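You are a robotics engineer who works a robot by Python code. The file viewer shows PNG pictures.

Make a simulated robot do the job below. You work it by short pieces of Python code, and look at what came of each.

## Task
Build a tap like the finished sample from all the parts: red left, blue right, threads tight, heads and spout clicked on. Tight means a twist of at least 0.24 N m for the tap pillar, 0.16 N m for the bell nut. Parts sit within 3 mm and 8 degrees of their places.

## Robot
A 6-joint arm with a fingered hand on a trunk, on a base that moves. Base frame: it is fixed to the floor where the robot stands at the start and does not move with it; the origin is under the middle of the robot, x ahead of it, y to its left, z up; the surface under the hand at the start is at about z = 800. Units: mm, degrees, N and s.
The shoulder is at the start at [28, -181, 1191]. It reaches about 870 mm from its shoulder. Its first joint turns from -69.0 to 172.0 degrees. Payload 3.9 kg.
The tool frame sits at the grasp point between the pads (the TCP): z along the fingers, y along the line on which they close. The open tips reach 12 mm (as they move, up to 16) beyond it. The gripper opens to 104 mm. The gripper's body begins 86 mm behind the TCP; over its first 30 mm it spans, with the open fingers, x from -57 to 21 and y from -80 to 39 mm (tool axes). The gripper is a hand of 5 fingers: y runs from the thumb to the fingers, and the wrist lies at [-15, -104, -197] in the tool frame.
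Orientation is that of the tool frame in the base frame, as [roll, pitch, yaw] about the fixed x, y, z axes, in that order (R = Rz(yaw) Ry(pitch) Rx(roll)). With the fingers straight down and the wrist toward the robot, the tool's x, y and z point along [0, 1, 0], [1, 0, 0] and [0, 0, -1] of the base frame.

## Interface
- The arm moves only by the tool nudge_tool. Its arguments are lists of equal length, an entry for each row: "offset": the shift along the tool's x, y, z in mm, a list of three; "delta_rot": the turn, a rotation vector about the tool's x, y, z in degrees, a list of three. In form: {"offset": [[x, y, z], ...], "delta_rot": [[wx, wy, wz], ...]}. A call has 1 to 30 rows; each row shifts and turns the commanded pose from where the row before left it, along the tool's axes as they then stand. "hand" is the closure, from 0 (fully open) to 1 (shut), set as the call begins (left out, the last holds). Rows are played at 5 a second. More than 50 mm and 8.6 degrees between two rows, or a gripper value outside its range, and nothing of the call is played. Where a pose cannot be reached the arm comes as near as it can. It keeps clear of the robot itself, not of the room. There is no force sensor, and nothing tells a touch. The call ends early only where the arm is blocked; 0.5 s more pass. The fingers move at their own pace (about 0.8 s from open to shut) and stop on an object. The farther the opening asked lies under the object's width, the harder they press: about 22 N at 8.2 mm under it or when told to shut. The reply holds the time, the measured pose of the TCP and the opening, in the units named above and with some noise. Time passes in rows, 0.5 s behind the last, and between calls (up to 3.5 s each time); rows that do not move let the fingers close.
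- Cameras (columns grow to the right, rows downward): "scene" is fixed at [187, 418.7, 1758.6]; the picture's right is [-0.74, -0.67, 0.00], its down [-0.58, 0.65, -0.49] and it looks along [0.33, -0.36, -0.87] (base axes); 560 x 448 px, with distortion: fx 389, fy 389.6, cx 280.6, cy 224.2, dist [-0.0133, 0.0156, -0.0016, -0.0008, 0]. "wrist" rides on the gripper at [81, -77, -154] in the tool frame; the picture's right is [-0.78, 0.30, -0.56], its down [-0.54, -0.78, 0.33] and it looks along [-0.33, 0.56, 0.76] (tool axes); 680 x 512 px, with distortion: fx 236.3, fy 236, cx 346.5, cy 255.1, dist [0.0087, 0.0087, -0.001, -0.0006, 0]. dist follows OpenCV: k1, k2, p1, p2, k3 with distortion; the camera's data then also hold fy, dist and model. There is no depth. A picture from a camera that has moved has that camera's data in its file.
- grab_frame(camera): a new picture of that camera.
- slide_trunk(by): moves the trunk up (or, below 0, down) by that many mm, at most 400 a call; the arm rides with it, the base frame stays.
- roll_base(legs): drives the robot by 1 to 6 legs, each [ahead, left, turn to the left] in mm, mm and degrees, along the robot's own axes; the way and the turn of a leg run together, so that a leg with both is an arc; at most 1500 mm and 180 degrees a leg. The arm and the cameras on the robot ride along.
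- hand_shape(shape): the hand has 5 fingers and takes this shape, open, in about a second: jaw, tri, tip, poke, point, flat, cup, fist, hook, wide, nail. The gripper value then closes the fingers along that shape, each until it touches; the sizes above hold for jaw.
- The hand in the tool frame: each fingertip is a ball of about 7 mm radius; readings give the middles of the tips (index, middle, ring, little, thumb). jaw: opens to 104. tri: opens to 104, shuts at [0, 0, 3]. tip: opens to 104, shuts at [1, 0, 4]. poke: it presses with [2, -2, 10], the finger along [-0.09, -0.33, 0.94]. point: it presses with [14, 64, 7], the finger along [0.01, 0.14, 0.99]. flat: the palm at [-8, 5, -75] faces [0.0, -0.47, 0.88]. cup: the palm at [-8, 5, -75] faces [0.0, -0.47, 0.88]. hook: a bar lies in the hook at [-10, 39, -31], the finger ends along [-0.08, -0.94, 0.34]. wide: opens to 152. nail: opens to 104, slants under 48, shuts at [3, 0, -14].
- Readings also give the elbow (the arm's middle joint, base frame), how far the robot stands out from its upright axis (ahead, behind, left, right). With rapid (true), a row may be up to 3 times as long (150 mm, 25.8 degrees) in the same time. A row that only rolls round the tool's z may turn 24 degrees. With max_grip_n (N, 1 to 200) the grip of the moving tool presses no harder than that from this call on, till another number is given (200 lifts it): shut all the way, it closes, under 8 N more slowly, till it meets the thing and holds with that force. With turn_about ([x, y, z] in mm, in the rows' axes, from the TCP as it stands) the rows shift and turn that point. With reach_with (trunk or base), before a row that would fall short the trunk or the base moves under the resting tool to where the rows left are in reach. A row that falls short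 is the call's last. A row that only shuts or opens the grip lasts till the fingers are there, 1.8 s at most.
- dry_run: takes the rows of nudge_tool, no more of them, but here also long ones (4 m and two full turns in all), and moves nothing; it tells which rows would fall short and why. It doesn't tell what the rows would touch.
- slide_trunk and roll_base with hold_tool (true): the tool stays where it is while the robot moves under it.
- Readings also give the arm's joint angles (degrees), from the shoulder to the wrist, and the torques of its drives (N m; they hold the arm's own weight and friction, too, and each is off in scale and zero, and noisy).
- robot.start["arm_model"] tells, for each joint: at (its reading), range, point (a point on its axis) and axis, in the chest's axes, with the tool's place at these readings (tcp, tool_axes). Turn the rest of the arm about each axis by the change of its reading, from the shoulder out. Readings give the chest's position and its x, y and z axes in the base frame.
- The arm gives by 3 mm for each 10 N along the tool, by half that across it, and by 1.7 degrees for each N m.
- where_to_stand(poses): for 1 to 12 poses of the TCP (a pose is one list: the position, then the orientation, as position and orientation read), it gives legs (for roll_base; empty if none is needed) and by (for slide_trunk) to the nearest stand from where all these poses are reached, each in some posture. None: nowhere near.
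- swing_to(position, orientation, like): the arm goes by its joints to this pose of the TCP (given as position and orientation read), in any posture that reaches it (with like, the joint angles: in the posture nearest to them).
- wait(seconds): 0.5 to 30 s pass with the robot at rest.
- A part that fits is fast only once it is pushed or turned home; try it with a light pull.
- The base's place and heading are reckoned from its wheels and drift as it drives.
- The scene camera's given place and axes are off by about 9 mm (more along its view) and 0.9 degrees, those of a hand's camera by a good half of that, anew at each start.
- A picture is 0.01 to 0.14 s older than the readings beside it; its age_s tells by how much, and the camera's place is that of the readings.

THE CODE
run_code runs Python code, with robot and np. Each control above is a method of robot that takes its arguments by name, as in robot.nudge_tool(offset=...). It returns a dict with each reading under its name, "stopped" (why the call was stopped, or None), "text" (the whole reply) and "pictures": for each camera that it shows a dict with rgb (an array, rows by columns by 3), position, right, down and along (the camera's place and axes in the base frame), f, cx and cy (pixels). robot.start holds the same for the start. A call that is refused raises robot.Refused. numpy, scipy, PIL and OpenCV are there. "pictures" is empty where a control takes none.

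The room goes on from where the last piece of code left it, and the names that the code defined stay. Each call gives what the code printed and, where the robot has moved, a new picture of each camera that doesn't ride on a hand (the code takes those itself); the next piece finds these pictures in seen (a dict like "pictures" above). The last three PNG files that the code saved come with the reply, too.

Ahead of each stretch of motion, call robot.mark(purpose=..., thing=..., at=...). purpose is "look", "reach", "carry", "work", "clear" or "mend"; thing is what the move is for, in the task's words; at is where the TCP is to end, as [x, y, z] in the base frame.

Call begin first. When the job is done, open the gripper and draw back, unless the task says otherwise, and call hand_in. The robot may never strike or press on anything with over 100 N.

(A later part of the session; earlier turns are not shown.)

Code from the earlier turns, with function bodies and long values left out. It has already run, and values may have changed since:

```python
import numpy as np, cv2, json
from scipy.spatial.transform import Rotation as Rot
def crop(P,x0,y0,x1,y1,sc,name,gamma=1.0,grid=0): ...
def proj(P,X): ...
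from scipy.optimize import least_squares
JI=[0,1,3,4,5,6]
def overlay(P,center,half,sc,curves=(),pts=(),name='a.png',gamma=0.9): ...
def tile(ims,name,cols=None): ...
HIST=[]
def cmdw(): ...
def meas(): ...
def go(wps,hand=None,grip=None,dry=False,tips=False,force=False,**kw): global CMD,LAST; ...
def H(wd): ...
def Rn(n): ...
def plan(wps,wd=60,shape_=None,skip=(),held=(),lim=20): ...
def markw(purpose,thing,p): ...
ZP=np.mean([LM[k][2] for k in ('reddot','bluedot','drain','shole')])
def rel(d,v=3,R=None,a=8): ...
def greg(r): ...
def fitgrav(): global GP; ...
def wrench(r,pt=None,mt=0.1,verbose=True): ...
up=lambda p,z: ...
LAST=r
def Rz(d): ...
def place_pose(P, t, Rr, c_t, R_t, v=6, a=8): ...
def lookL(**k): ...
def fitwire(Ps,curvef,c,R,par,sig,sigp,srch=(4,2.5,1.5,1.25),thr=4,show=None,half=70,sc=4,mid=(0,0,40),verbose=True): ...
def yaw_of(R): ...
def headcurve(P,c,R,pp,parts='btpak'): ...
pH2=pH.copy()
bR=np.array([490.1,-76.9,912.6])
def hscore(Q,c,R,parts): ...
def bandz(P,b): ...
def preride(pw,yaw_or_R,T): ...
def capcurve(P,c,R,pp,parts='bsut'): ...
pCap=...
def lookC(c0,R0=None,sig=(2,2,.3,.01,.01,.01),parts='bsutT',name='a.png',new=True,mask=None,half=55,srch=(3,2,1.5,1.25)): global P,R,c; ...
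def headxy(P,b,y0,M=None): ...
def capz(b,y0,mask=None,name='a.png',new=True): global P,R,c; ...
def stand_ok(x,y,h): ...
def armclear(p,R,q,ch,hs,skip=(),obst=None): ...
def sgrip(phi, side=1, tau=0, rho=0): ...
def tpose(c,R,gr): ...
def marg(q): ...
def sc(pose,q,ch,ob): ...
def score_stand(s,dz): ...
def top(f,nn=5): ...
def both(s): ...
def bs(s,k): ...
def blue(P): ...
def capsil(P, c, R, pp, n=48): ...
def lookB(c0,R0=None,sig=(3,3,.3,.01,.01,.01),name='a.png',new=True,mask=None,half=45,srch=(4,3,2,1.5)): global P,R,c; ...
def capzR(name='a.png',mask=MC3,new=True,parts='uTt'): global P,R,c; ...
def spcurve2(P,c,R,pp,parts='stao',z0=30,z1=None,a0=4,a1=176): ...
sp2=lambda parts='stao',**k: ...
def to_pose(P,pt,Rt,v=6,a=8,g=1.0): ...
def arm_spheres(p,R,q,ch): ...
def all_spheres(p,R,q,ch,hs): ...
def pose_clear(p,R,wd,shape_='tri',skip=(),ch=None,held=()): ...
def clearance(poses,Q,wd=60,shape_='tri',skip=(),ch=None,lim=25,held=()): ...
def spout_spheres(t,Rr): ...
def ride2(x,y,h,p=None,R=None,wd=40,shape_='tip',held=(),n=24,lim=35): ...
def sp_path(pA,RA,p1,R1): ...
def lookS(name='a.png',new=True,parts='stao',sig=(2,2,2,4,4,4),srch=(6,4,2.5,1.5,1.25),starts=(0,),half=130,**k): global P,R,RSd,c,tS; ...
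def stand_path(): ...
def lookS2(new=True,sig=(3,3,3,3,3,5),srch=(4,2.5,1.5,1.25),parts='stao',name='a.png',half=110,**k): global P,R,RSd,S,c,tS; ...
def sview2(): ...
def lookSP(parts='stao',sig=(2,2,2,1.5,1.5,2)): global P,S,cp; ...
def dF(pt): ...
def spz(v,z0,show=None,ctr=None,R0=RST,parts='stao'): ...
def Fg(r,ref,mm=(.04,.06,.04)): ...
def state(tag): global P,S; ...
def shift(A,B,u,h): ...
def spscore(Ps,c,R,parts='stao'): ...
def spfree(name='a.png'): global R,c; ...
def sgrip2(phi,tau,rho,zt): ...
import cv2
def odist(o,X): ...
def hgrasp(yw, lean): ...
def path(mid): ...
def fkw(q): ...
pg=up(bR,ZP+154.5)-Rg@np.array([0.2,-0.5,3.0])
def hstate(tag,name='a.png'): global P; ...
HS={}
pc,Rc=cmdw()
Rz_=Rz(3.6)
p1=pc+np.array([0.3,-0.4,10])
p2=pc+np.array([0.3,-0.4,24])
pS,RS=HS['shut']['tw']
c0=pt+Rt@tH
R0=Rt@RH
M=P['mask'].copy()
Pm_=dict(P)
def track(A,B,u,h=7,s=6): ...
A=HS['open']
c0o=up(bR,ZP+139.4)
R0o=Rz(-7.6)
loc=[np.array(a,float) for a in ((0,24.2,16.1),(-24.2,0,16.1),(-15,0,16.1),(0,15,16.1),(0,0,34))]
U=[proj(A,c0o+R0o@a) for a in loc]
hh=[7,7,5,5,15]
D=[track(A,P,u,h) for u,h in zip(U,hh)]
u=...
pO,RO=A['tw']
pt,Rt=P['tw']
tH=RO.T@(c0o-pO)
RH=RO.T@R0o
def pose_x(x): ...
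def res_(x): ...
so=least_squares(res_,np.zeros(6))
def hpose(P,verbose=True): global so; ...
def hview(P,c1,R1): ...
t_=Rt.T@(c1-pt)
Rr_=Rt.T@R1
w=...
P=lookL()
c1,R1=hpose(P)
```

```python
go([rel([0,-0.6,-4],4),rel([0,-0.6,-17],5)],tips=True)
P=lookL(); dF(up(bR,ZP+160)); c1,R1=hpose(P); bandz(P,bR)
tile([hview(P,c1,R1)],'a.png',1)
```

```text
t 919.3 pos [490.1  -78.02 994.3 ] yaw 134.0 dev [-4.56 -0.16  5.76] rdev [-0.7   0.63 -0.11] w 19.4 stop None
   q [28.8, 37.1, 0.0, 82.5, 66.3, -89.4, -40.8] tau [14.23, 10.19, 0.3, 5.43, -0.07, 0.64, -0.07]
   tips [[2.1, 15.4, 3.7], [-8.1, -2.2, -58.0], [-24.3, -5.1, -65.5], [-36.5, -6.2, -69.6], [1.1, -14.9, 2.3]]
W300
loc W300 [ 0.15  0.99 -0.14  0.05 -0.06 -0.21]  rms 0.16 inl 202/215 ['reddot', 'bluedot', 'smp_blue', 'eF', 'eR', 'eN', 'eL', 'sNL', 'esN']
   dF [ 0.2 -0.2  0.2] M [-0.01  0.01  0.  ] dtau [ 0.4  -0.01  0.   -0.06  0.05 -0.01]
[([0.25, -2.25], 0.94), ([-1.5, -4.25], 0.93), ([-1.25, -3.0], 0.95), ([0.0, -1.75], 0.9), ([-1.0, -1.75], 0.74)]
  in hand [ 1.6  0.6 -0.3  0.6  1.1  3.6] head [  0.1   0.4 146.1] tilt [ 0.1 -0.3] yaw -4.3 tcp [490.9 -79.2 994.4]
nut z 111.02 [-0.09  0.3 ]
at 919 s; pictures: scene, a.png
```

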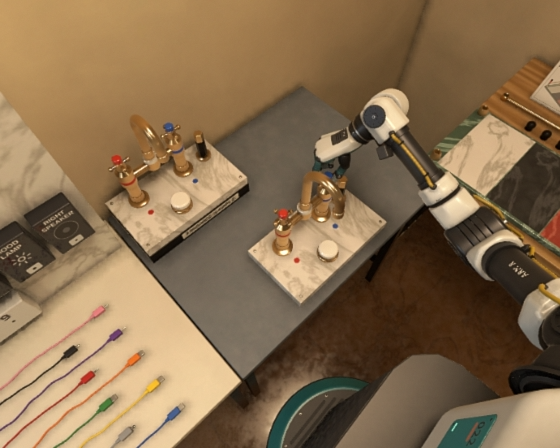

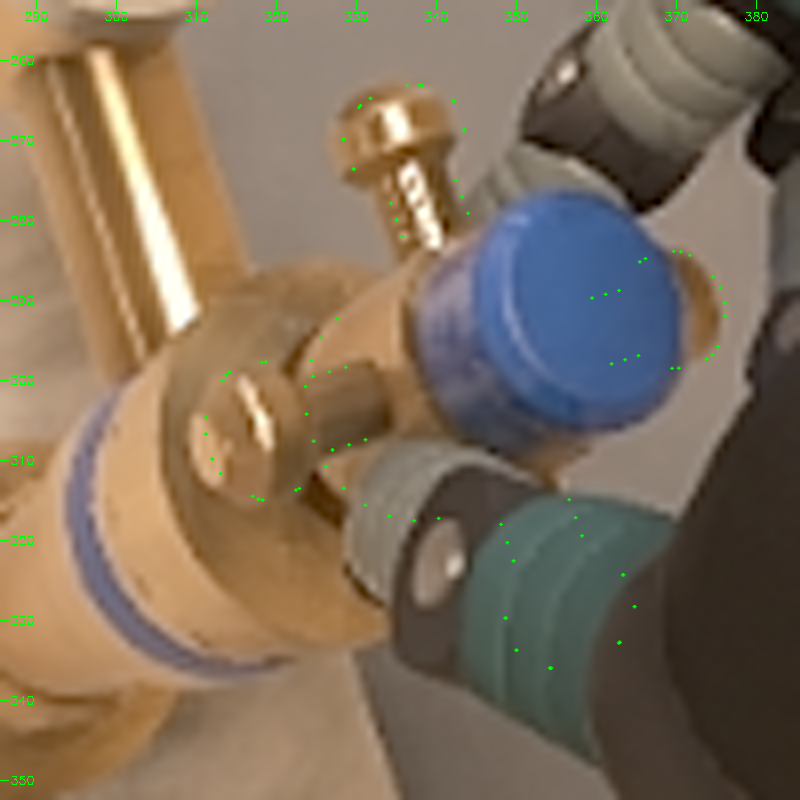

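```python
markw('work','right head',pg)
go([rel([0,0,-11],4)],tips=True)
P=lookL(); x=dF(up(bR,ZP+155)); c1,R1=hpose(P); i0=hview(P,c1,R1); HS['p1']=P
if abs(x[0])<5 and abs(x[1])<5:
    go([rel([0,0,-6],3)],tips=True)
    P=lookL(); x=dF(up(bR,ZP+155)); c1,R1=hpose(P); HS['p2']=P
tile([i0,hview(P,c1,R1)],'a.png',2)
```

```text
t 920.0 pos [489.8  -80.71 987.5 ] yaw 134.2 dev [-4.86 -2.85  9.96] rdev [-0.78  0.56  0.09] w 19.2 stop None
   q [28.4, 36.9, 0.0, 81.6, 66.1, -88.6, -41.9] tau [9.6, 8.75, 0.34, 3.01, -0.47, 0.08, -0.18]
   tips [[2.4, 16.5, 4.4], [-8.1, -2.2, -58.0], [-24.3, -5.1, -65.5], [-36.5, -6.2, -69.6], [1.7, -15.0, 1.6]]
W301
loc W301 [ 0.48  0.67  0.96  0.11 -0.07 -0.22]  rms 0.21 inl 211/218 ['reddot', 'bluedot', 'smp_blue', 'eF', 'eR', 'eN', 'eL', 'sNL', 'smp_sNL', 'esN']
   dF [ 0.  -0.1 -8.7] M [-0.01 -0.01  0.  ] dtau [-4.2  -1.5  -2.46 -0.46 -0.5  -0.12]
[([1.0, -3.0], 0.94), ([-0.75, -5.25], 0.95), ([-0.5, -3.75], 0.93), ([0.0, -4.25], 0.9), ([0.0, -2.5], 0.72)]
  in hand [ 1.8  1.3 -0.8  0.4  2.4  3. ] head [ -0.2   0.8 140.1] tilt [ 0.4 -1.4] yaw -3.7 tcp [490.3 -79.7 987.8]
t 920.6 pos [491.14 -79.67 986.5 ] yaw 134.1 dev [-3.52 -1.8  14.96] rdev [-0.71  0.21 -0.04] w 19.7 stop None
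   q [28.7, 36.7, 0.0, 80.9, 66.0, -88.3, -42.5] tau [6.87, 6.79, 0.25, 1.01, -1.07, -0.12, -0.29]
   tips [[2.4, 16.5, 4.4], [-8.1, -2.2, -58.0], [-24.3, -5.1, -65.5], [-36.5, -6.2, -69.6], [1.7, -15.0, 1.6]]
W302
loc W302 [ 1.07  0.35  0.38  0.09 -0.03 -0.2 ]  rms 0.18 inl 206/216 ['reddot', 'bluedot', 'smp_blue', 'eF', 'eR', 'eN', 'eL', 'sNL', 'smp_sNL', 'esN']
   dF [  1.5  -0.6 -16.2] M [-0.06  0.07 -0.  ] dtau [-7.01 -3.44 -4.48 -1.06 -0.71 -0.23]
[([1.25, -3.5], 0.95), ([-0.5, -5.75], 0.93), ([-0.25, -4.25], 0.94), ([1.0, -3.5], 0.91), ([0.5, -2.75], 0.73)]
  in hand [ 1.8  1.3 -1.1  0.7  2.6  3.7] head [ -0.    0.6 139.2] tilt [ 0.5 -1.4] yaw -4.4 tcp [490.4 -79.9 986.7]
at 921 s; pictures: scene, a.png
```

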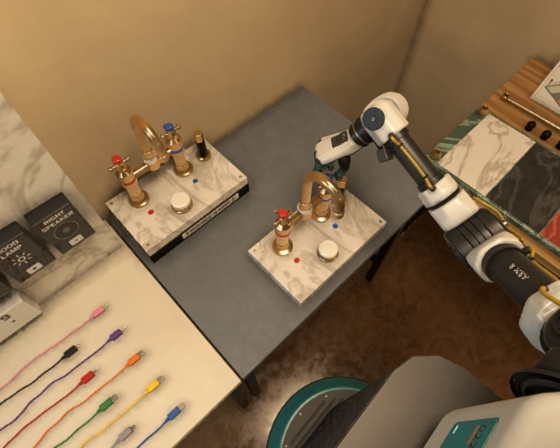

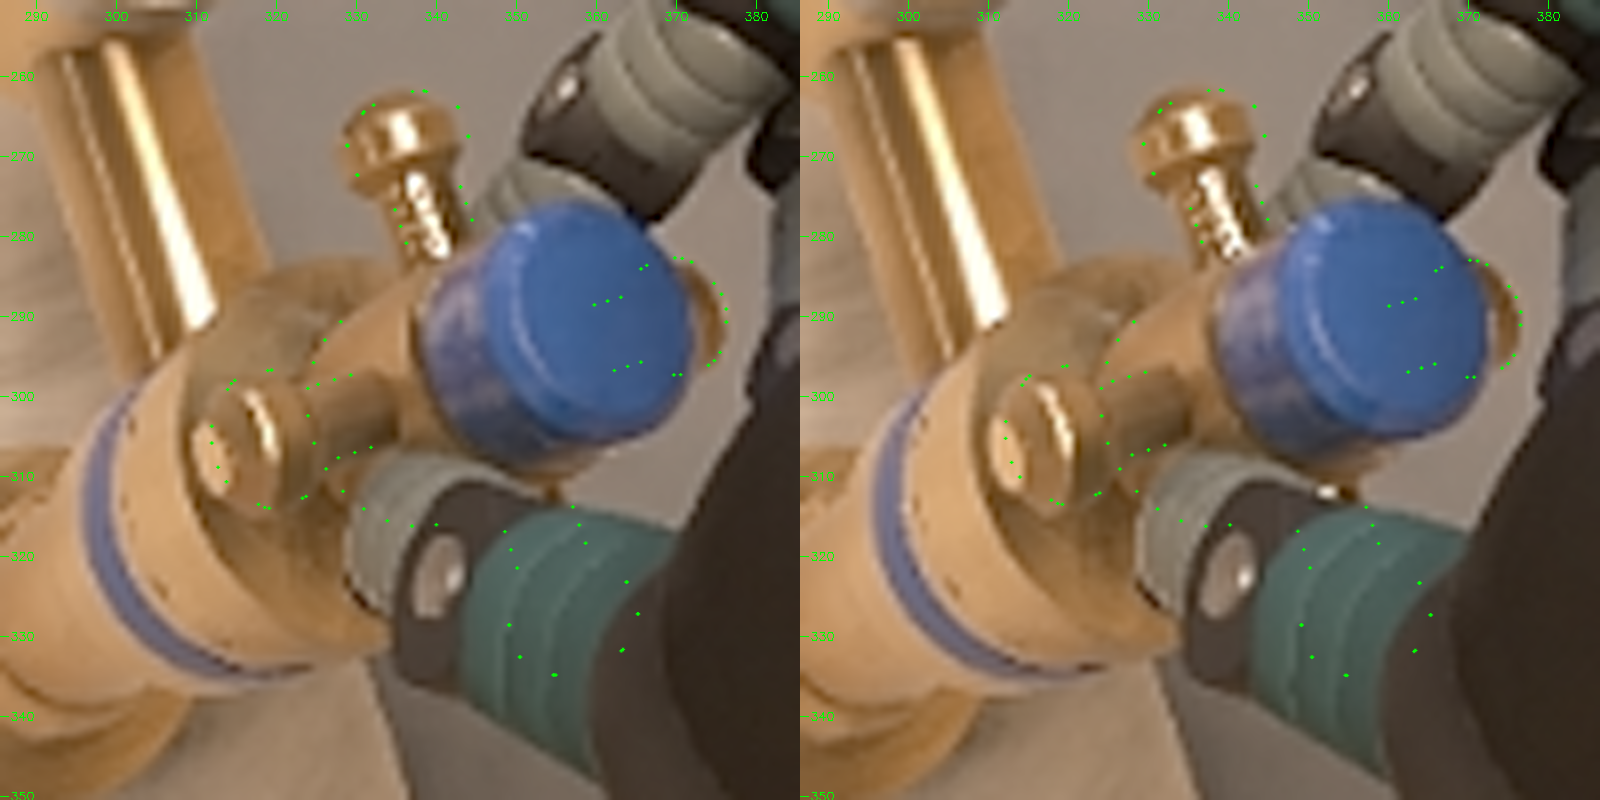

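```python
go([rel([-0.4,0,-6],3)],tips=True)
P=lookL(); x=dF(up(bR,ZP+155)); c1,R1=hpose(P); HS['p3']=P
tile([hview(P,c1,R1)],'a.png',1)
```

```text
t 921.6 pos [491.   -80.66 981.1 ] yaw 134.2 dev [-3.26 -2.8  15.56] rdev [-0.65 -0.    0.04] w 19.8 stop None
   q [28.4, 36.5, 0.0, 80.5, 65.9, -87.7, -43.1] tau [5.34, 7.46, 0.29, 1.0, -0.96, -0.31, -0.24]
   tips [[2.4, 16.5, 4.4], [-8.1, -2.2, -58.0], [-24.3, -5.1, -65.5], [-36.5, -6.2, -69.6], [2.2, -13.9, 1.7]]
W303
loc W303 [ 1.12  0.62 -0.48  0.07 -0.03 -0.21]  rms 0.21 inl 207/216 ['reddot', 'bluedot', 'smp_blue', 'eF', 'eR', 'eN', 'eL', 'sNL', 'smp_sNL', 'esN']
   dF [  0.3  -0.4 -16.3] M [ 0.    0.06 -0.01] dtau [-8.52 -2.77 -4.52 -0.96 -0.89 -0.18]
[([4.0, -6.0], 0.93), ([3.0, -6.0], 0.74), ([2.5, -6.0], 0.9), ([4.0, -5.5], 0.92), ([4.25, -5.25], 0.77)]
  in hand [ 1.2  2.7 -4.  -0.7  3.1  1.5] head [  1.9   1.1 137.1] tilt [-0.4 -2.9] yaw -2.3 tcp [490.6 -80.1 981.6]
at 922 s; pictures: scene, a.png
```

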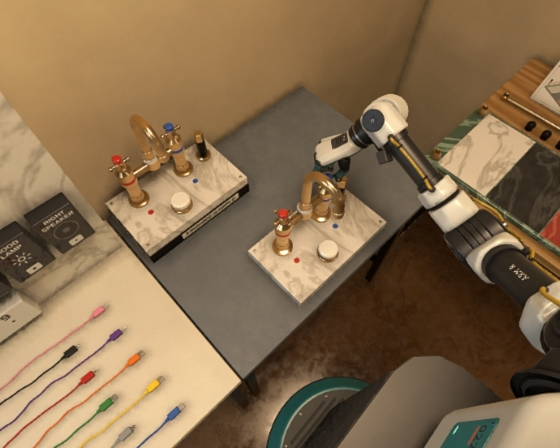

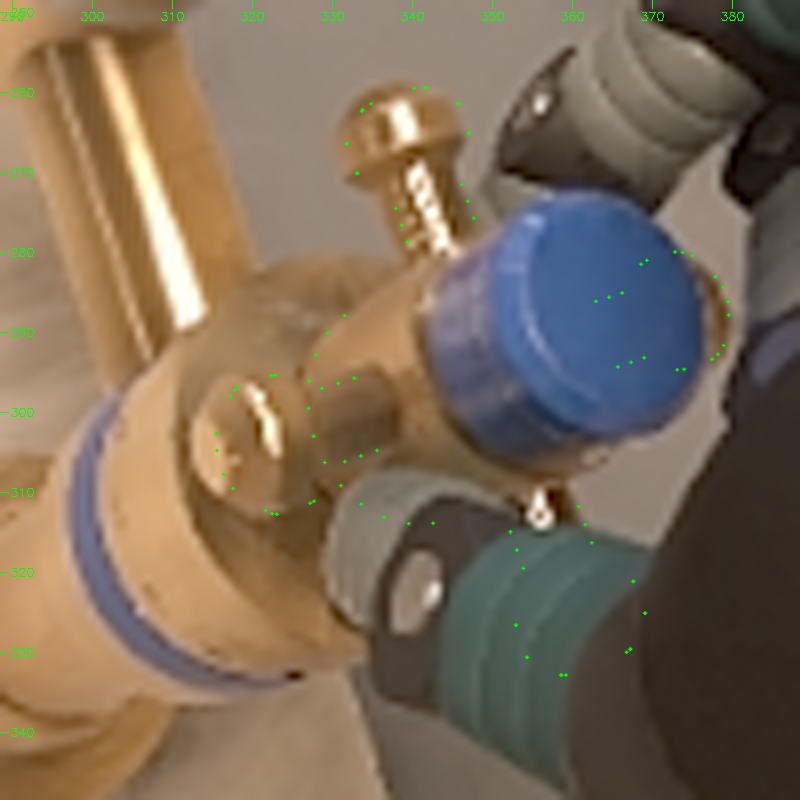

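```python
go([rel([0.5,0.3,11],4),rel([0.5,0.3,14],2)],tips=True)
P=lookL(); x=dF(up(bR,ZP+150)); HS['pull2']=P
def hworld(P,A,z=139.4,yw=-4.2):
    # world shift of the head between pictures A and P, by tracked features
    c0=up(bR,ZP+z); out=[]
    for a,h in zip(loc,hh):
        X=c0+Rz(yw)@a; u=proj(A,X); u2=proj(P,X); f=4
        d,sc_=track(A,P,u,h,10); r=u+d-u2; gz=proj(P,X+[0,0,1.])-u2; out.append((round(float(r@gz/(gz@gz)),1),round(float(np.cross(gz,r)/np.linalg.norm(gz)),1),sc_))
    print('   rise (mm), side (px), score',out)
hworld(P,HS['p3']); hworld(P,HS['p2']); bandz(P,bR); print(P['tw'][0].round(1))
c0=up(bR,ZP+139.4)
tile([hview(HS['p3'],c0,Rz(-4.2)),hview(P,c0,Rz(-4.2))],'a.png',2)
```

```text
t 922.7 pos [490.38 -78.54 982.8 ] yaw 134.1 dev [-4.38 -0.97  3.26] rdev [-0.63  0.7  -0.01] w 19.3 stop None
   q [28.5, 36.6, 0.0, 81.1, 65.9, -88.5, -42.2] tau [15.31, 11.71, 0.33, 6.19, -0.27, 0.61, 0.02]
   tips [[2.4, 16.5, 4.4], [-8.1, -2.2, -58.0], [-24.3, -5.1, -65.5], [-36.5, -6.2, -69.6], [1.1, -14.8, 1.7]]
W304
loc W304 [ 0.53  0.07 -0.58  0.11 -0.09 -0.2 ]  rms 0.16 inl 215/222 ['reddot', 'bluedot', 'smp_blue', 'eF', 'eR', 'eN', 'eL', 'sNL', 'smp_sNL', 'esN']
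   dF [-0.5 -1.8  3.8] M [ 0.03  0.1  -0.01] dtau [ 1.48  1.51  0.69 -0.26  0.03  0.08]
   rise (mm), side (px), score [(-0.3, 0.3, 0.95), (-0.3, 0.2, 0.95), (-0.3, 0.2, 0.98), (-0.5, 1.0, 0.86), (0.1, 0.5, 0.95)]
   rise (mm), side (px), score [(0.2, 0.4, 0.95), (0.1, 0.6, 0.95), (-0.2, 0.5, 0.97), (0.1, 0.4, 0.86), (0.1, 0.4, 0.96)]
nut z 109.93 [-0.14  0.12]
[490.8 -80.3 983.2]
at 923 s; pictures: scene, a.png
```

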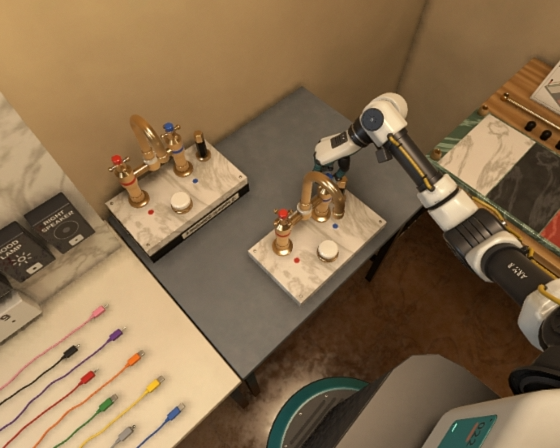

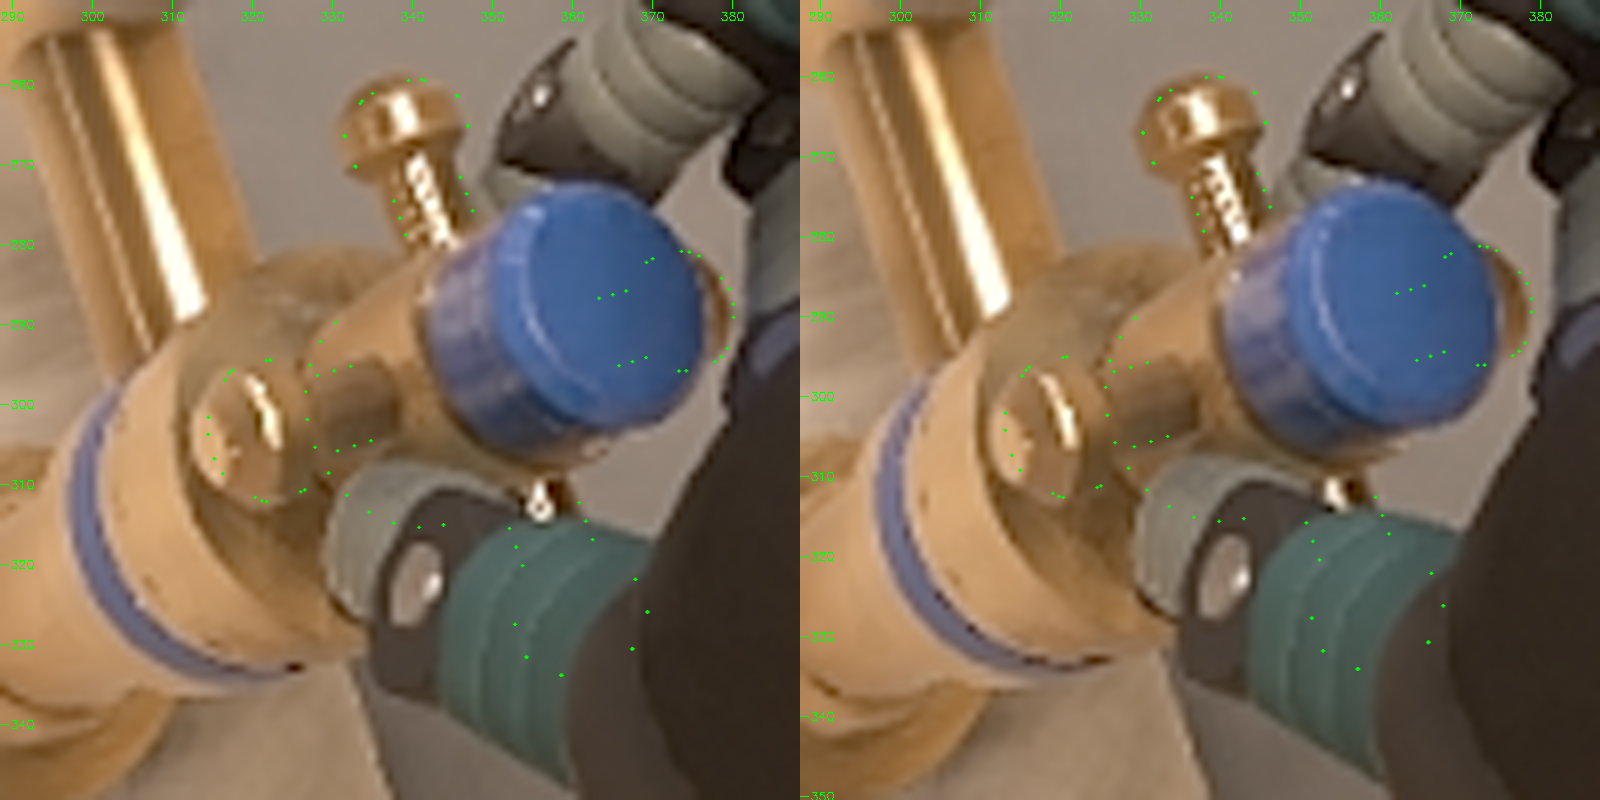

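```python
go([rel([0.2,0.3,1.5],1.5)],tips=True)
P=lookL(); x=dF(up(bR,ZP+150)); HS['pull3']=P
hworld(P,HS['p3']); hworld(P,HS['p2']); bandz(P,bR); print(P['tw'][0].round(1))
tile([hview(HS['p3'],c0,Rz(-4.2)),hview(P,c0,Rz(-4.2))],'a.png',2)
```

```text
t 923.3 pos [490.35 -79.34 984.5 ] yaw 134.2 dev [-4.61 -2.07  3.46] rdev [-0.7   0.77  0.11] w 17.4 stop None
   q [28.4, 36.6, 0.0, 81.3, 65.9, -88.7, -42.1] tau [17.6, 12.4, 0.28, 6.63, -0.37, 0.98, -0.01]
   tips [[-0.1, 16.0, 2.3], [-8.1, -2.2, -58.0], [-24.3, -5.1, -65.5], [-36.5, -6.2, -69.6], [1.5, -15.1, 3.4]]
W305
loc W305 [ 0.42 -0.08  0.24  0.14 -0.04 -0.08]  rms 0.16 inl 215/219 ['reddot', 'bluedot', 'smp_blue', 'eF', 'eR', 'eN', 'eL', 'sNL', 'smp_sNL', 'esN']
   dF [ 0.7 -2.9  6.1] M [ 0.04  0.11 -0.01] dtau [ 3.79  2.2   1.14 -0.36  0.4   0.05]
   rise (mm), side (px), score [(0.4, 1.2, 0.95), (0.9, 1.0, 0.96), (0.8, 1.0, 0.97), (0.8, 0.2, 0.87), (1.0, 1.5, 0.92)]
   rise (mm), side (px), score [(0.7, 1.1, 0.96), (1.2, 1.4, 0.96), (1.1, 1.2, 0.98), (0.7, 1.5, 0.85), (1.2, 1.7, 0.97)]
nut z 111.17 [ 0.08 -0.43]
[490.9 -79.6 984.1]
at 923 s; pictures: scene, a.png
```

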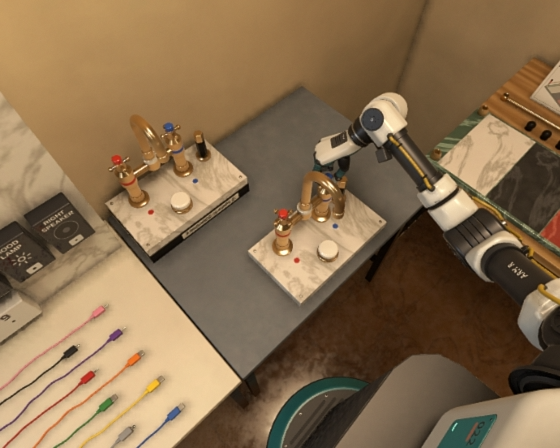

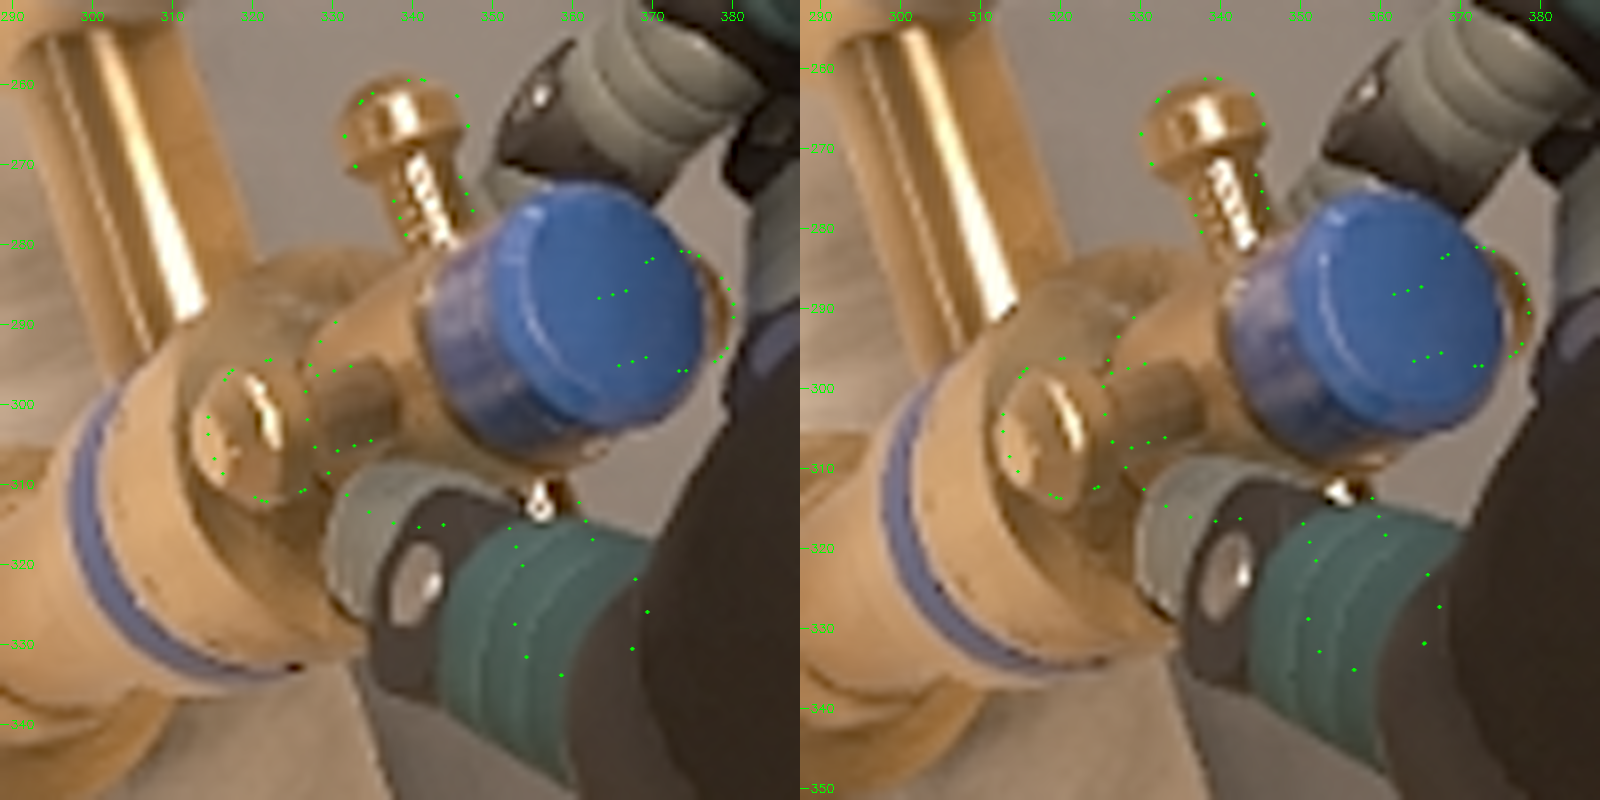

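```python
markw('clear','right head',pg+[0,-5,55])
go([rel([-0.3,0.3,-7],3)])
P=lookL(); x=dF(up(bR,ZP+150)); hworld(P,HS['p3']); bandz(P,bR)
go([(None,2)],hand=H(44),tips=True)
P=lookL(); x=dF(up(bR,ZP+150)); hworld(P,HS['p3']); bandz(P,bR); HS['rel']=P
tile([hview(P,c0,Rz(-4.2)),crop(P,120,60,560,480,2,None,.8)],'a.png',2)
```

```text
t 924.1 pos [491.08 -78.66 983.  ] yaw 134.2 dev [-3.58 -1.7   8.96] rdev [-0.78  0.42  0.08] w 17.4 stop None
   q [28.3, 36.6, 0.0, 81.1, 65.8, -88.3, -42.5] tau [12.56, 9.34, 0.34, 4.06, -0.48, 0.22, -0.06]
W306
loc W306 [ 0.17  0.34  0.16  0.08 -0.07 -0.13]  rms 0.15 inl 209/220 ['reddot', 'bluedot', 'smp_blue', 'eF', 'eR', 'eN', 'eL', 'esN']
   dF [-0.  -0.9 -3.9] M [ 0.01  0.13 -0.01] dtau [-1.25 -0.89 -1.44 -0.47 -0.36 -0.  ]
   rise (mm), side (px), score [(0.9, 1.2, 0.96), (1.1, 0.2, 0.97), (1.2, 0.6, 0.98), (0.9, 1.4, 0.89), (0.8, 1.3, 0.94)]
nut z 110.84 [ 0.06 -0.29]
t 925.9 pos [489.98 -81.02 981.6 ] yaw 134.0 dev [-4.68 -4.06  7.56] rdev [-0.71  0.49 -0.12] w 44.4 stop None
   q [28.2, 36.6, 0.0, 81.1, 65.8, -88.1, -42.3] tau [11.43, 7.87, 0.22, 4.64, 0.4, -0.1, 0.02]
   tips [[-0.7, 28.6, 4.4], [-9.0, -5.0, -46.9], [-25.2, -7.5, -56.5], [-35.8, -8.5, -61.8], [-0.1, -29.5, 2.3]]
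W307
loc W307 [ 1.23  1.12 -0.45  0.06 -0.01 -0.21]  rms 0.22 inl 207/217 ['reddot', 'bluedot', 'smp_blue', 'eR', 'eN', 'eL', 'smp_sNL', 'esN']
   dF [-1.9  2.8 -3.8] M [-0.03  0.02 -0.  ] dtau [-2.37 -2.35 -0.86  0.41 -0.68  0.08]
   rise (mm), side (px), score [(1.2, 0.9, 0.95), (1.0, -0.0, 0.94), (0.8, -0.4, 0.88), (1.3, -0.1, 0.92), (0.3, 0.0, 0.82)]
nut z 110.86 [ 0.06 -0.21]
at 926 s; pictures: scene, a.png
```

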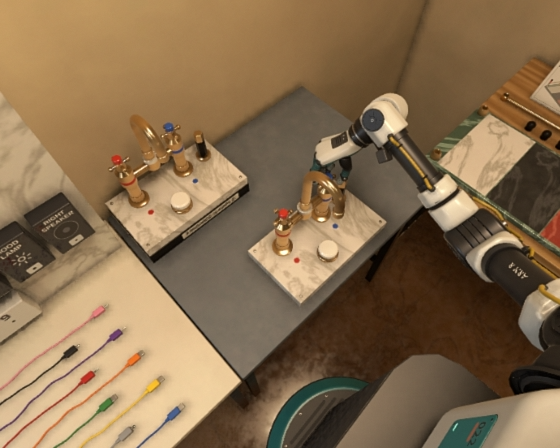

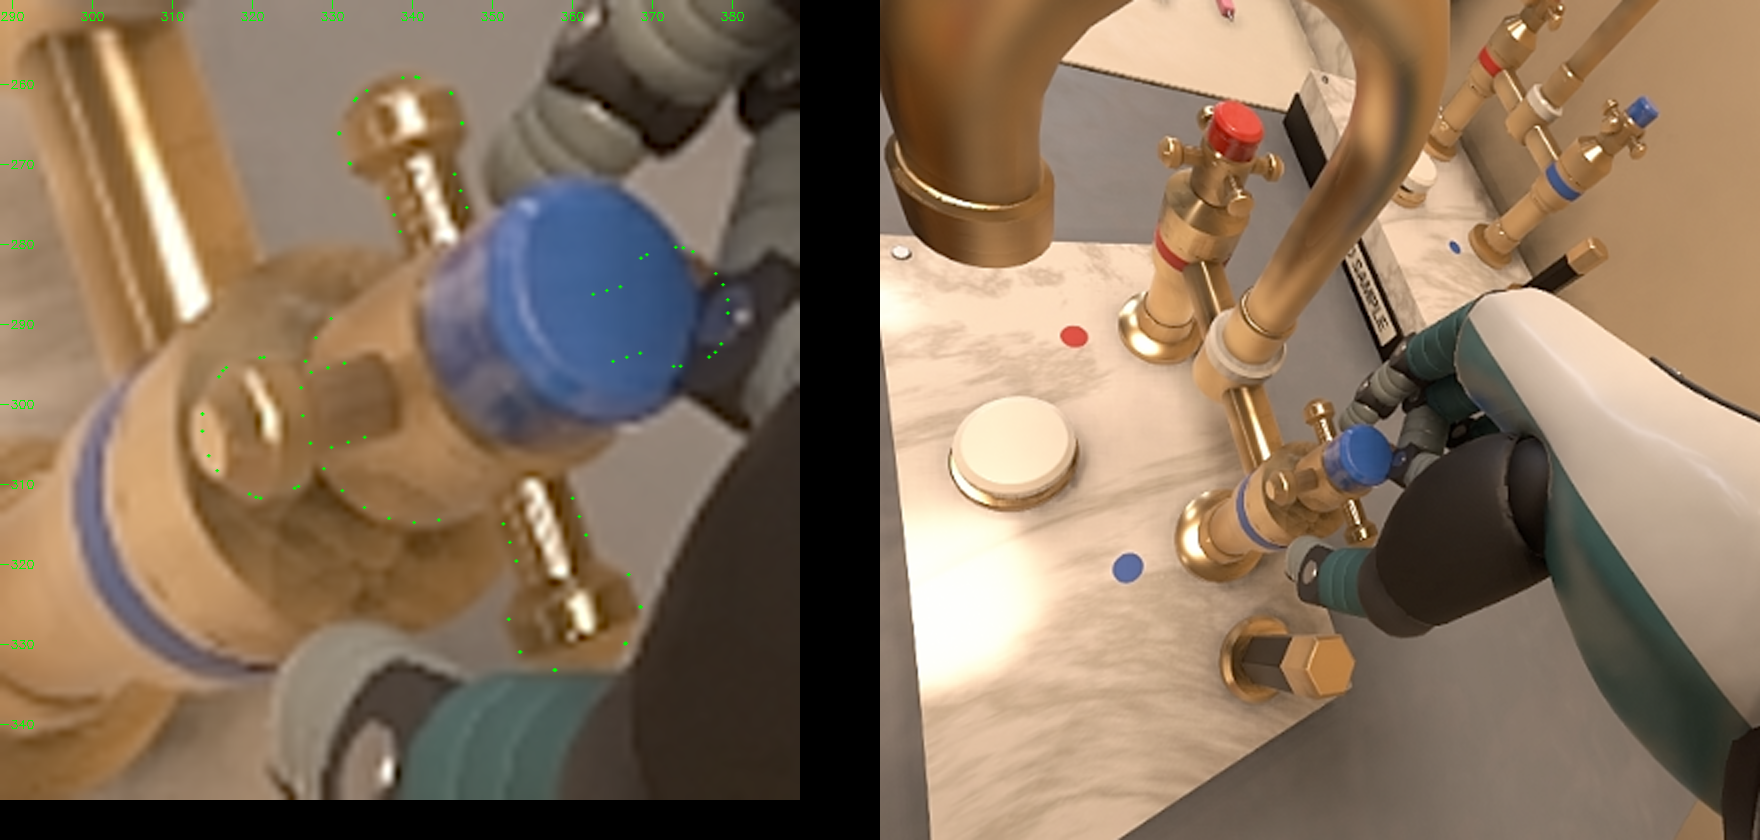

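```python
tile([crop(HS['rel'],320,240,420,340,8,None,.6),crop(HS['open'],320,240,420,340,8,None,.6)],'a.png',2)
for cm,ms,r in HIST:
    if 749<r['time_s']<761 or 781<r['time_s']<790 or 798<r['time_s']<809 or 825<r['time_s']<843:
        q=np.array(r['joint angles'])[JI]; d=np.array(r['joint torques'])[JI]-greg(r)@GP
        x=wrench(r,verbose=False)
        print('%.1f'%r['time_s'],'meas',ms[0].round(1),'dev',(ms[0]-cm[0]).round(1),'w',r['width'],'F',x[:3].round(1),'M',x[3:].round(2),'dtau',d.round(2))
```

```text
749.8 meas [ 489.8  -78.  1018. ] dev [2.2 4.4 3.1] w 15.7 F [-0.1 -0.2  0.2] M [0.03 0.   0.01] dtau [-0.09  0.76  0.11 -0.   -0.02  0.01]
750.6 meas [ 490.3  -81.2 1012.5] dev [2.3 3.7 2.5] w 15.5 F [-0.2 -0.4  0.8] M [-0.   -0.05  0.03] dtau [-0.59 -0.05  0.37 -0.17  0.16 -0.  ]
752.1 meas [ 490.5  -79.5 1003.1] dev [1.5 3.8 3.1] w 15.5 F [ 0.3 -1.   0.1] M [-0.01 -0.05  0.03] dtau [-0.69 -0.21  0.1  -0.2   0.15 -0.01]
753.7 meas [490.3 -79.7 989.9] dev [1.3 3.8 6.9] w 16.0 F [-0.5 -1.4 -5.6] M [ 0.04 -0.03 -0.01] dtau [-2.88  0.45 -1.95  0.37 -0.75 -0.09]
755.0 meas [489.7 -80.7 984.4] dev [ 0.7  2.8 13.4] w 16.5 F [ -0.   -1.9 -15.7] M [-0.   -0.06  0.08] dtau [-6.46 -1.72 -5.73  1.36 -1.71 -0.35]
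756.4 meas [490.5 -80.1 989.1] dev [1.5 3.4 0.6] w 16.0 F [-1.  -1.8  6.8] M [ 0.03 -0.    0.04] dtau [ 1.69  1.97  2.46 -1.02  0.53  0.06]
757.4 meas [490.4 -80.9 984.6] dev [1.4 2.6 8.1] w 16.1 F [ 0.1 -0.3 -7.8] M [ 0.02 -0.04  0.13] dtau [-3.33 -0.6  -2.77  0.89 -0.75 -0.21]
757.9 meas [489.5 -81.  984.9] dev [0.5 2.5 2.4] w 16.0 F [-1.2 -0.3 -0.8] M [-0.01  0.01  0.14] dtau [-0.62 -0.21 -0.35  0.07 -0.29 -0.17]
760.7 meas [ 490.6  -81.  1030.5] dev [1.6 2.4 4. ] w 45.4 F [-1.1  0.   0.7] M [ 0.   -0.01  0.04] dtau [-0.22  0.06  0.26 -0.07 -0.1  -0.05]
781.1 meas [ 501.4   69.9 1017.5] dev [1.3 0.2 6.2] w 17.0 F [ 0.3 -0.   0.4] M [0.04 0.03 0.07] dtau [ 0.47  0.34  0.    0.09  0.08 -0.03]
782.6 meas [ 499.4   72.6 1000. ] dev [0.7 2.  6.7] w 17.1 F [ 0.2 -0.1  0.6] M [-0.01 -0.02  0.03] dtau [ 0.03  0.14  0.24 -0.05  0.1  -0.04]
784.0 meas [499.9  71.4 989.5] dev [-0.1  1.   8.2] w 17.5 F [ 1.6  0.8 -3.9] M [ 0.04 -0.01  0.1 ] dtau [-1.87  0.   -0.89  0.24  0.03 -0.09]
785.0 meas [499.5  72.3 986.7] dev [-0.5  1.9 16.4] w 18.6 F [  1.8   1.  -17.2] M [-0.02 -0.02  0.07] dtau [-7.91 -2.69 -4.38  0.3  -1.28 -0.21]
786.3 meas [500.9  71.2 989.3] dev [0.9 0.7 4. ] w 18.3 F [-1.  -2.7  5.3] M [-0.03 -0.01 -0.04] dtau [ 2.23  1.46  1.01 -0.65  0.12 -0.03]
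786.7 meas [501.1  71.2 988.9] dev [1.1 0.7 7.1] w 18.3 F [ 1.8 -2.4 -0.9] M [-0.02 -0.03  0.04] dtau [-0.27  0.92 -0.53 -0.64  0.1  -0.17]
788.5 meas [501.8  71.2 987.7] dev [1.8 0.7 5.9] w 46.8 F [-0.2 -0.1  0. ] M [ 0.01 -0.02  0.03] dtau [-0.33  0.35  0.06  0.02 -0.02 -0.03]
789.7 meas [ 501.1   73.8 1034. ] dev [1.1 3.3 4.2] w 46.8 F [ 0.6 -0.1 -0.8] M [0.04 0.01 0.11] dtau [-0.33  0.52 -0.26  0.09  0.03 -0.08]
798.9 meas [ 497.    71.4 1030.7] dev [-1.   1.4  6.7] w 17.6 F [-0.7 -0.4  0.6] M [-0.04 -0.04  0.03] dtau [-0.21 -0.01  0.32 -0.09 -0.09 -0.06]
799.9 meas [ 499.    71.6 1014.8] dev [-0.2  1.1  3.7] w 18.6 F [ 0.4 -0.3 -0.4] M [ 0.05 -0.01  0.1 ] dtau [-0.5   0.97 -0.13  0.04  0.07 -0.08]
801.4 meas [ 499.    71.4 1006.1] dev [-0.4  0.3  8. ] w 19.4 F [ 0.5 -0.4 -3.5] M [ 0.04 -0.02  0.04] dtau [-2.11  0.72 -0.92 -0.01 -0.21 -0.07]
802.5 meas [ 499.1   71.  1000.4] dev [-0.4 -0.1  9.3] w 19.6 F [ 0.1 -0.1 -8.5] M [ 0.02 -0.04  0.03] dtau [-4.8  -0.14 -2.08  0.07 -0.74 -0.11]
803.8 meas [ 500.2   72.3 1009.8] dev [0.8 1.1 4.7] w 19.1 F [-0.1 -0.7  0.1] M [0.   0.02 0.09] dtau [ 0.32  0.02 -0.12 -0.07 -0.11 -0.09]
805.1 meas [ 500.8   71.4 1001.4] dev [1.8 0.5 7.3] w 19.1 F [ 1.6 -1.7 -4.7] M [0.07 0.03 0.12] dtau [-1.67  0.84 -1.66 -0.26 -0.27 -0.18]
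806.6 meas [500.4  70.3 999.3] dev [ 1.4 -0.6  5.2] w 39.7 F [-0.5 -0.5  0.6] M [ 0.03 -0.    0.05] dtau [-0.04  0.75  0.08  0.01 -0.06 -0.03]
807.7 meas [ 499.2   71.3 1045.6] dev [0.2 0.4 3.5] w 39.7 F [-0.1 -0.7  0. ] M [-0.01  0.01  0.07] dtau [ 0.24 -0.03 -0.12 -0.09 -0.12 -0.08]
827.3 meas [ 489.4  -81.  1026.2] dev [ 0.4 -3.   1.2] w 14.3 F [ 0.3 -0.5 -0.1] M [0.   0.01 0.04] dtau [-0.06  0.28 -0.17 -0.08 -0.09 -0.05]
828.1 meas [ 492.2  -78.8 1019.4] dev [ 0.5 -3.3  1. ] w 14.3 F [ 0.3 -0.4  0.1] M [0.02 0.01 0.07] dtau [-0.18  0.61 -0.09 -0.02 -0.05 -0.06]
829.9 meas [ 493.1  -78.  1007.4] dev [ 0.6 -2.2  4.5] w 15.7 F [ 1.   0.7 -7.4] M [0.02 0.04 0.09] dtau [-1.95 -0.11 -1.69 -0.37 -0.41 -0.21]
830.7 meas [ 493.   -78.6 1009.3] dev [ 0.5 -2.9  2.9] w 14.2 F [-0.2 -0.5 -0.7] M [-0.   -0.02 -0.01] dtau [-0.53  0.07 -0.12 -0.05 -0.16 -0.02]
832.4 meas [ 493.1  -78.5 1009.1] dev [ 0.6 -2.7  2.7] w 38.1 F [-0.  -0.5  0.4] M [ 0.02 -0.02  0.02] dtau [-0.44  0.68  0.08 -0.01 -0.02 -0.03]
834.5 meas [ 499.6  -71.5 1051.3] dev [-0.9 -1.7  0.9] w 38.1 F [-0.1 -0.6  0.7] M [-0.01 -0.04 -0.02] dtau [-0.13  0.23  0.16 -0.08 -0.05  0.  ]
839.4 meas [ 683.3 -139.   857.6] dev [ 0.4 -4.9  3.3] w 41.4 F [ 0.7 -0.5 -0.7] M [0.05 0.04 0.09] dtau [-0.12  0.98 -0.25  0.07 -0.02 -0.05]
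840.8 meas [ 685.7 -135.7  816.9] dev [ 1.3 -5.1  5.7] w 41.4 F [ 1.5  1.4 -5.3] M [-0.29 -0.39 -0.28] dtau [-3.05 -5.14 -1.7  -0.36  0.05  0.03]
842.1 meas [ 684.6 -138.   815. ] dev [ 1.1 -3.8  3.8] w 41.4 F [ 1.2  0.2 -1.6] M [ 0.   -0.01  0.  ] dtau [-0.22 -0.06 -0.4   0.04  0.06 -0.  ]
at 926 s; pictures: a.png
```

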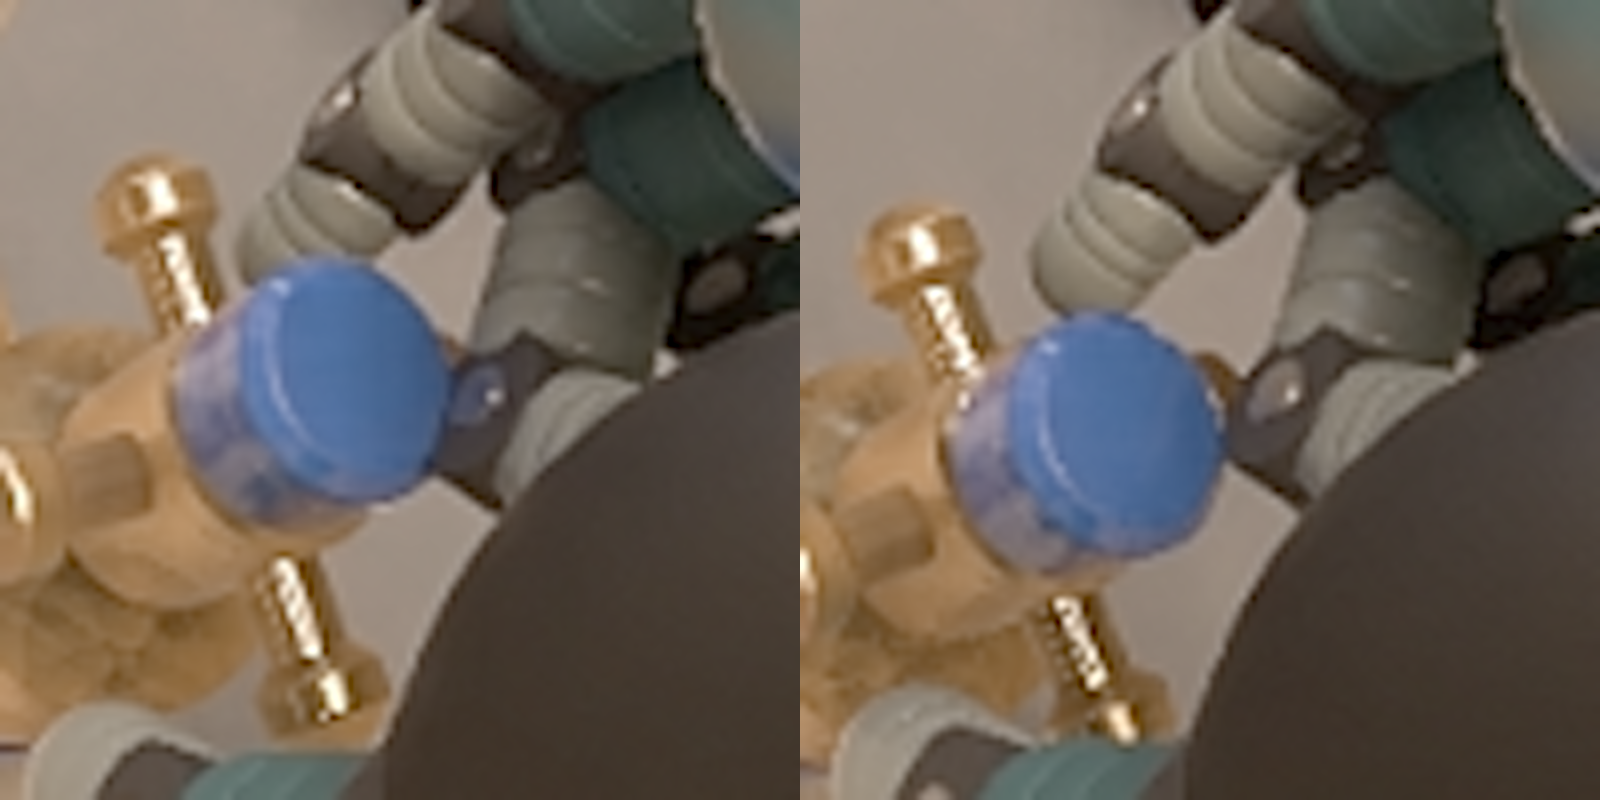

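```python
markw('mend','right head',pg)
pt,Rt=P['tw']; tgt=up(bR,ZP+154.7)-Rt@np.array([0.8,0.5,3.0]); print((tgt-pt).round(1))
pc,Rc=cmdw(); pm,Rm=meas()
# free-air offset of the picture's pose from the command on the way up (from the lift just made)
offu=HS['pull']['tw'][0]-[h for h in HIST if abs(h[2]['time_s']-915.3)<.06][0][0][0]; print(offu.round(1),(pt-pc).round(1))
w=(tgt-offu,Rc,4,8); print((w[0]-pc).round(1))
go([w],tips=True)
P=lookL(); x=dF(up(bR,ZP+155)); print('hub in tool',(P['tw'][1].T@(up(bR,ZP+154.7)-P['tw'][0])).round(1)); HS['open2']=P
tile([hview(P,c0,Rz(-4.2)),crop(P,120,60,560,480,2,None,.8)],'a.png',2)
```

```text
[-0.   2.6  6. ]
[-4.1 -2.4  4.5] [-4.1 -3.7  8.3]
[-0.1  1.3  9.9]
t 927.0 pos [488.02 -77.54 990.  ] yaw 134.0 dev [-6.54 -1.89  6.1 ] rdev [-0.84  0.78 -0.08] w 44.6 stop None
   q [27.9, 37.1, 0.0, 83.0, 66.3, -88.8, -40.8] tau [13.8, 10.27, 0.34, 5.11, 0.01, 0.47, -0.06]
   tips [[-0.7, 28.6, 4.4], [-8.9, -2.8, -46.4], [-25.3, -7.3, -54.5], [-35.8, -8.5, -61.8], [-0.1, -29.5, 2.3]]
W308
loc W308 [ 0.2   0.24 -0.59  0.1  -0.15 -0.1 ]  rms 0.17 inl 208/218 ['reddot', 'bluedot', 'smp_blue', 'eR', 'eN', 'eL', 'sNR', 'sNL', 'smp_sNL', 'esN']
   dF [-0.4 -0.  -0.4] M [ 0.02 -0.01  0.  ] dtau [ 0.1   0.02 -0.32  0.03 -0.12 -0.  ]
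hub in tool [-1.1  1.7  4.2]
at 927 s; pictures: scene, a.png
```

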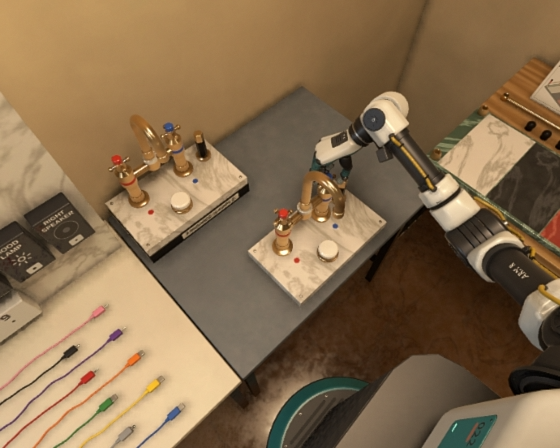

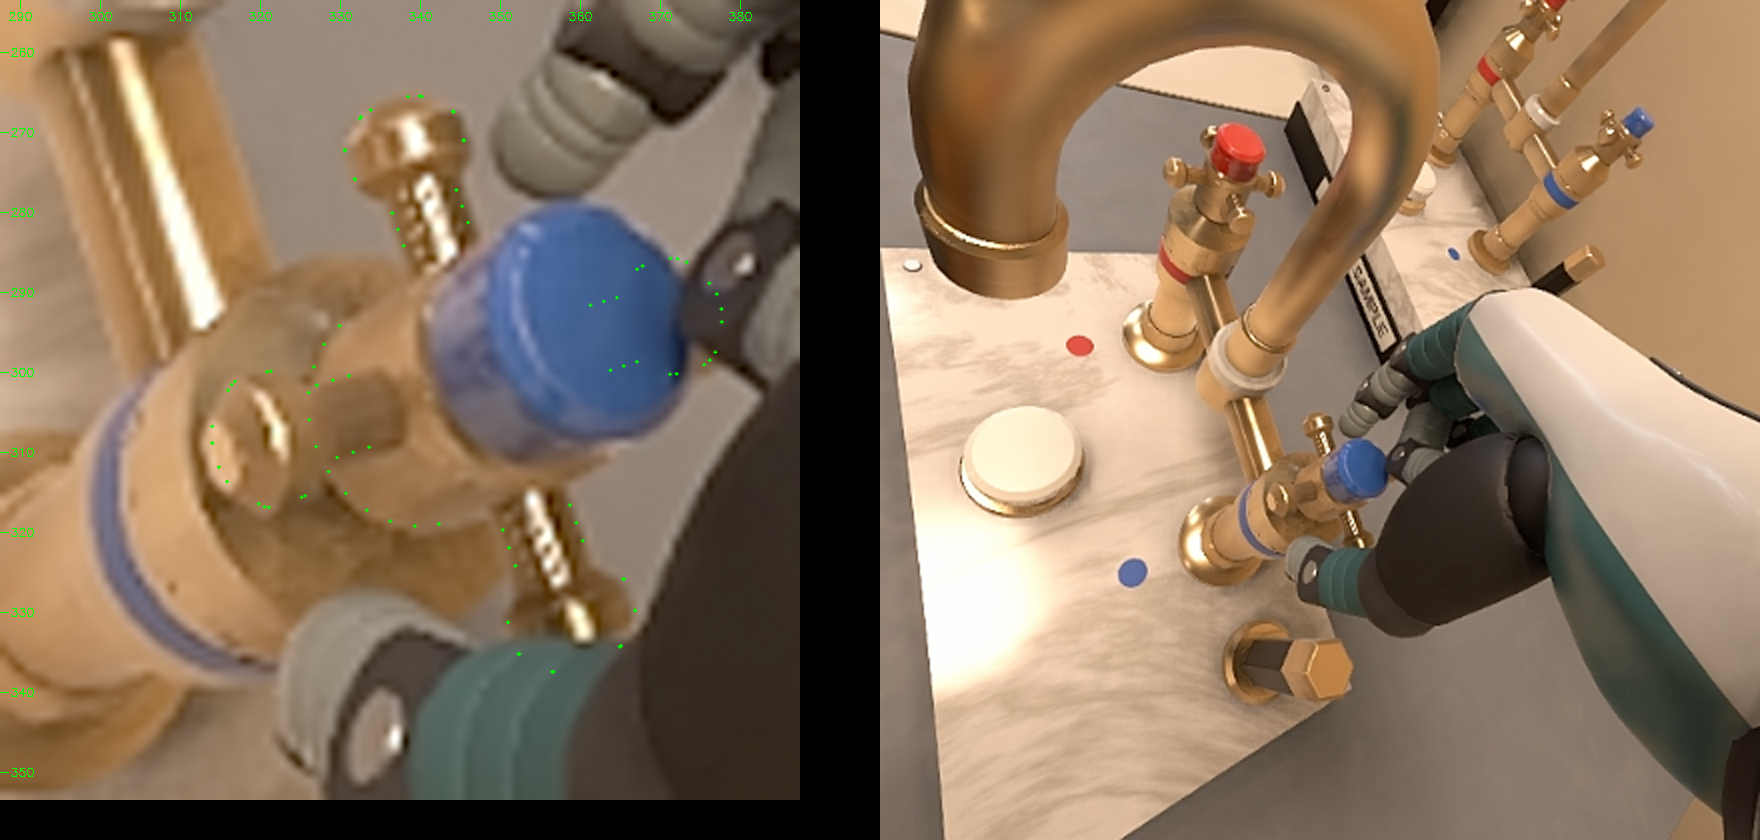

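```python
pt,Rt=P['tw']; d=Rt@np.array([-1.9,1.1,0.]); d[2]=0; print(d.round(1))
go([rel(d,3),(None,3)],hand=1,grip=10,tips=True)
P=lookL(); x=dF(up(bR,ZP+155)); print('hub in tool',(P['tw'][1].T@(up(bR,ZP+154.7)-P['tw'][0])).round(1)); HS['shut2']=P; hworld(P,HS['open2'])
tile([hview(P,c0,Rz(-4.2))],'a.png',1)
```

```text
[ 2.1 -0.6  0. ]
t 928.2 pos [491.79 -78.29 988.4 ] yaw 134.0 dev [-4.87 -2.05  4.5 ] rdev [-0.84  0.78 -0.08] w 16.9 stop None
   q [28.6, 36.6, 0.0, 82.0, 65.8, -89.0, -41.3] tau [13.68, 9.75, 0.27, 5.41, -0.12, 0.42, -0.03]
   tips [[-0.8, 15.8, 4.7], [-8.6, -4.4, -46.7], [-25.3, -7.3, -54.5], [-35.8, -8.5, -61.8], [0.2, -19.8, 2.9]]
W309
loc W309 [ 0.27  1.1   0.83  0.03 -0.04 -0.14]  rms 0.18 inl 208/215 ['reddot', 'bluedot', 'smp_blue', 'eF', 'eR', 'eN', 'eL', 'sNL', 'smp_sNL', 'esN']
   dF [-0.4 -0.1 -0.1] M [-0.03  0.06 -0.  ] dtau [-0.16 -0.39 -0.07 -0.11 -0.17  0.03]
hub in tool [ 1.3 -0.6  4.1]
   rise (mm), side (px), score [(0.6, -0.3, 0.96), (0.5, -0.2, 0.93), (1.0, -0.2, 0.93), (0.7, -0.5, 0.92), (0.4, 0.3, 0.79)]
at 928 s; pictures: scene, a.png
```

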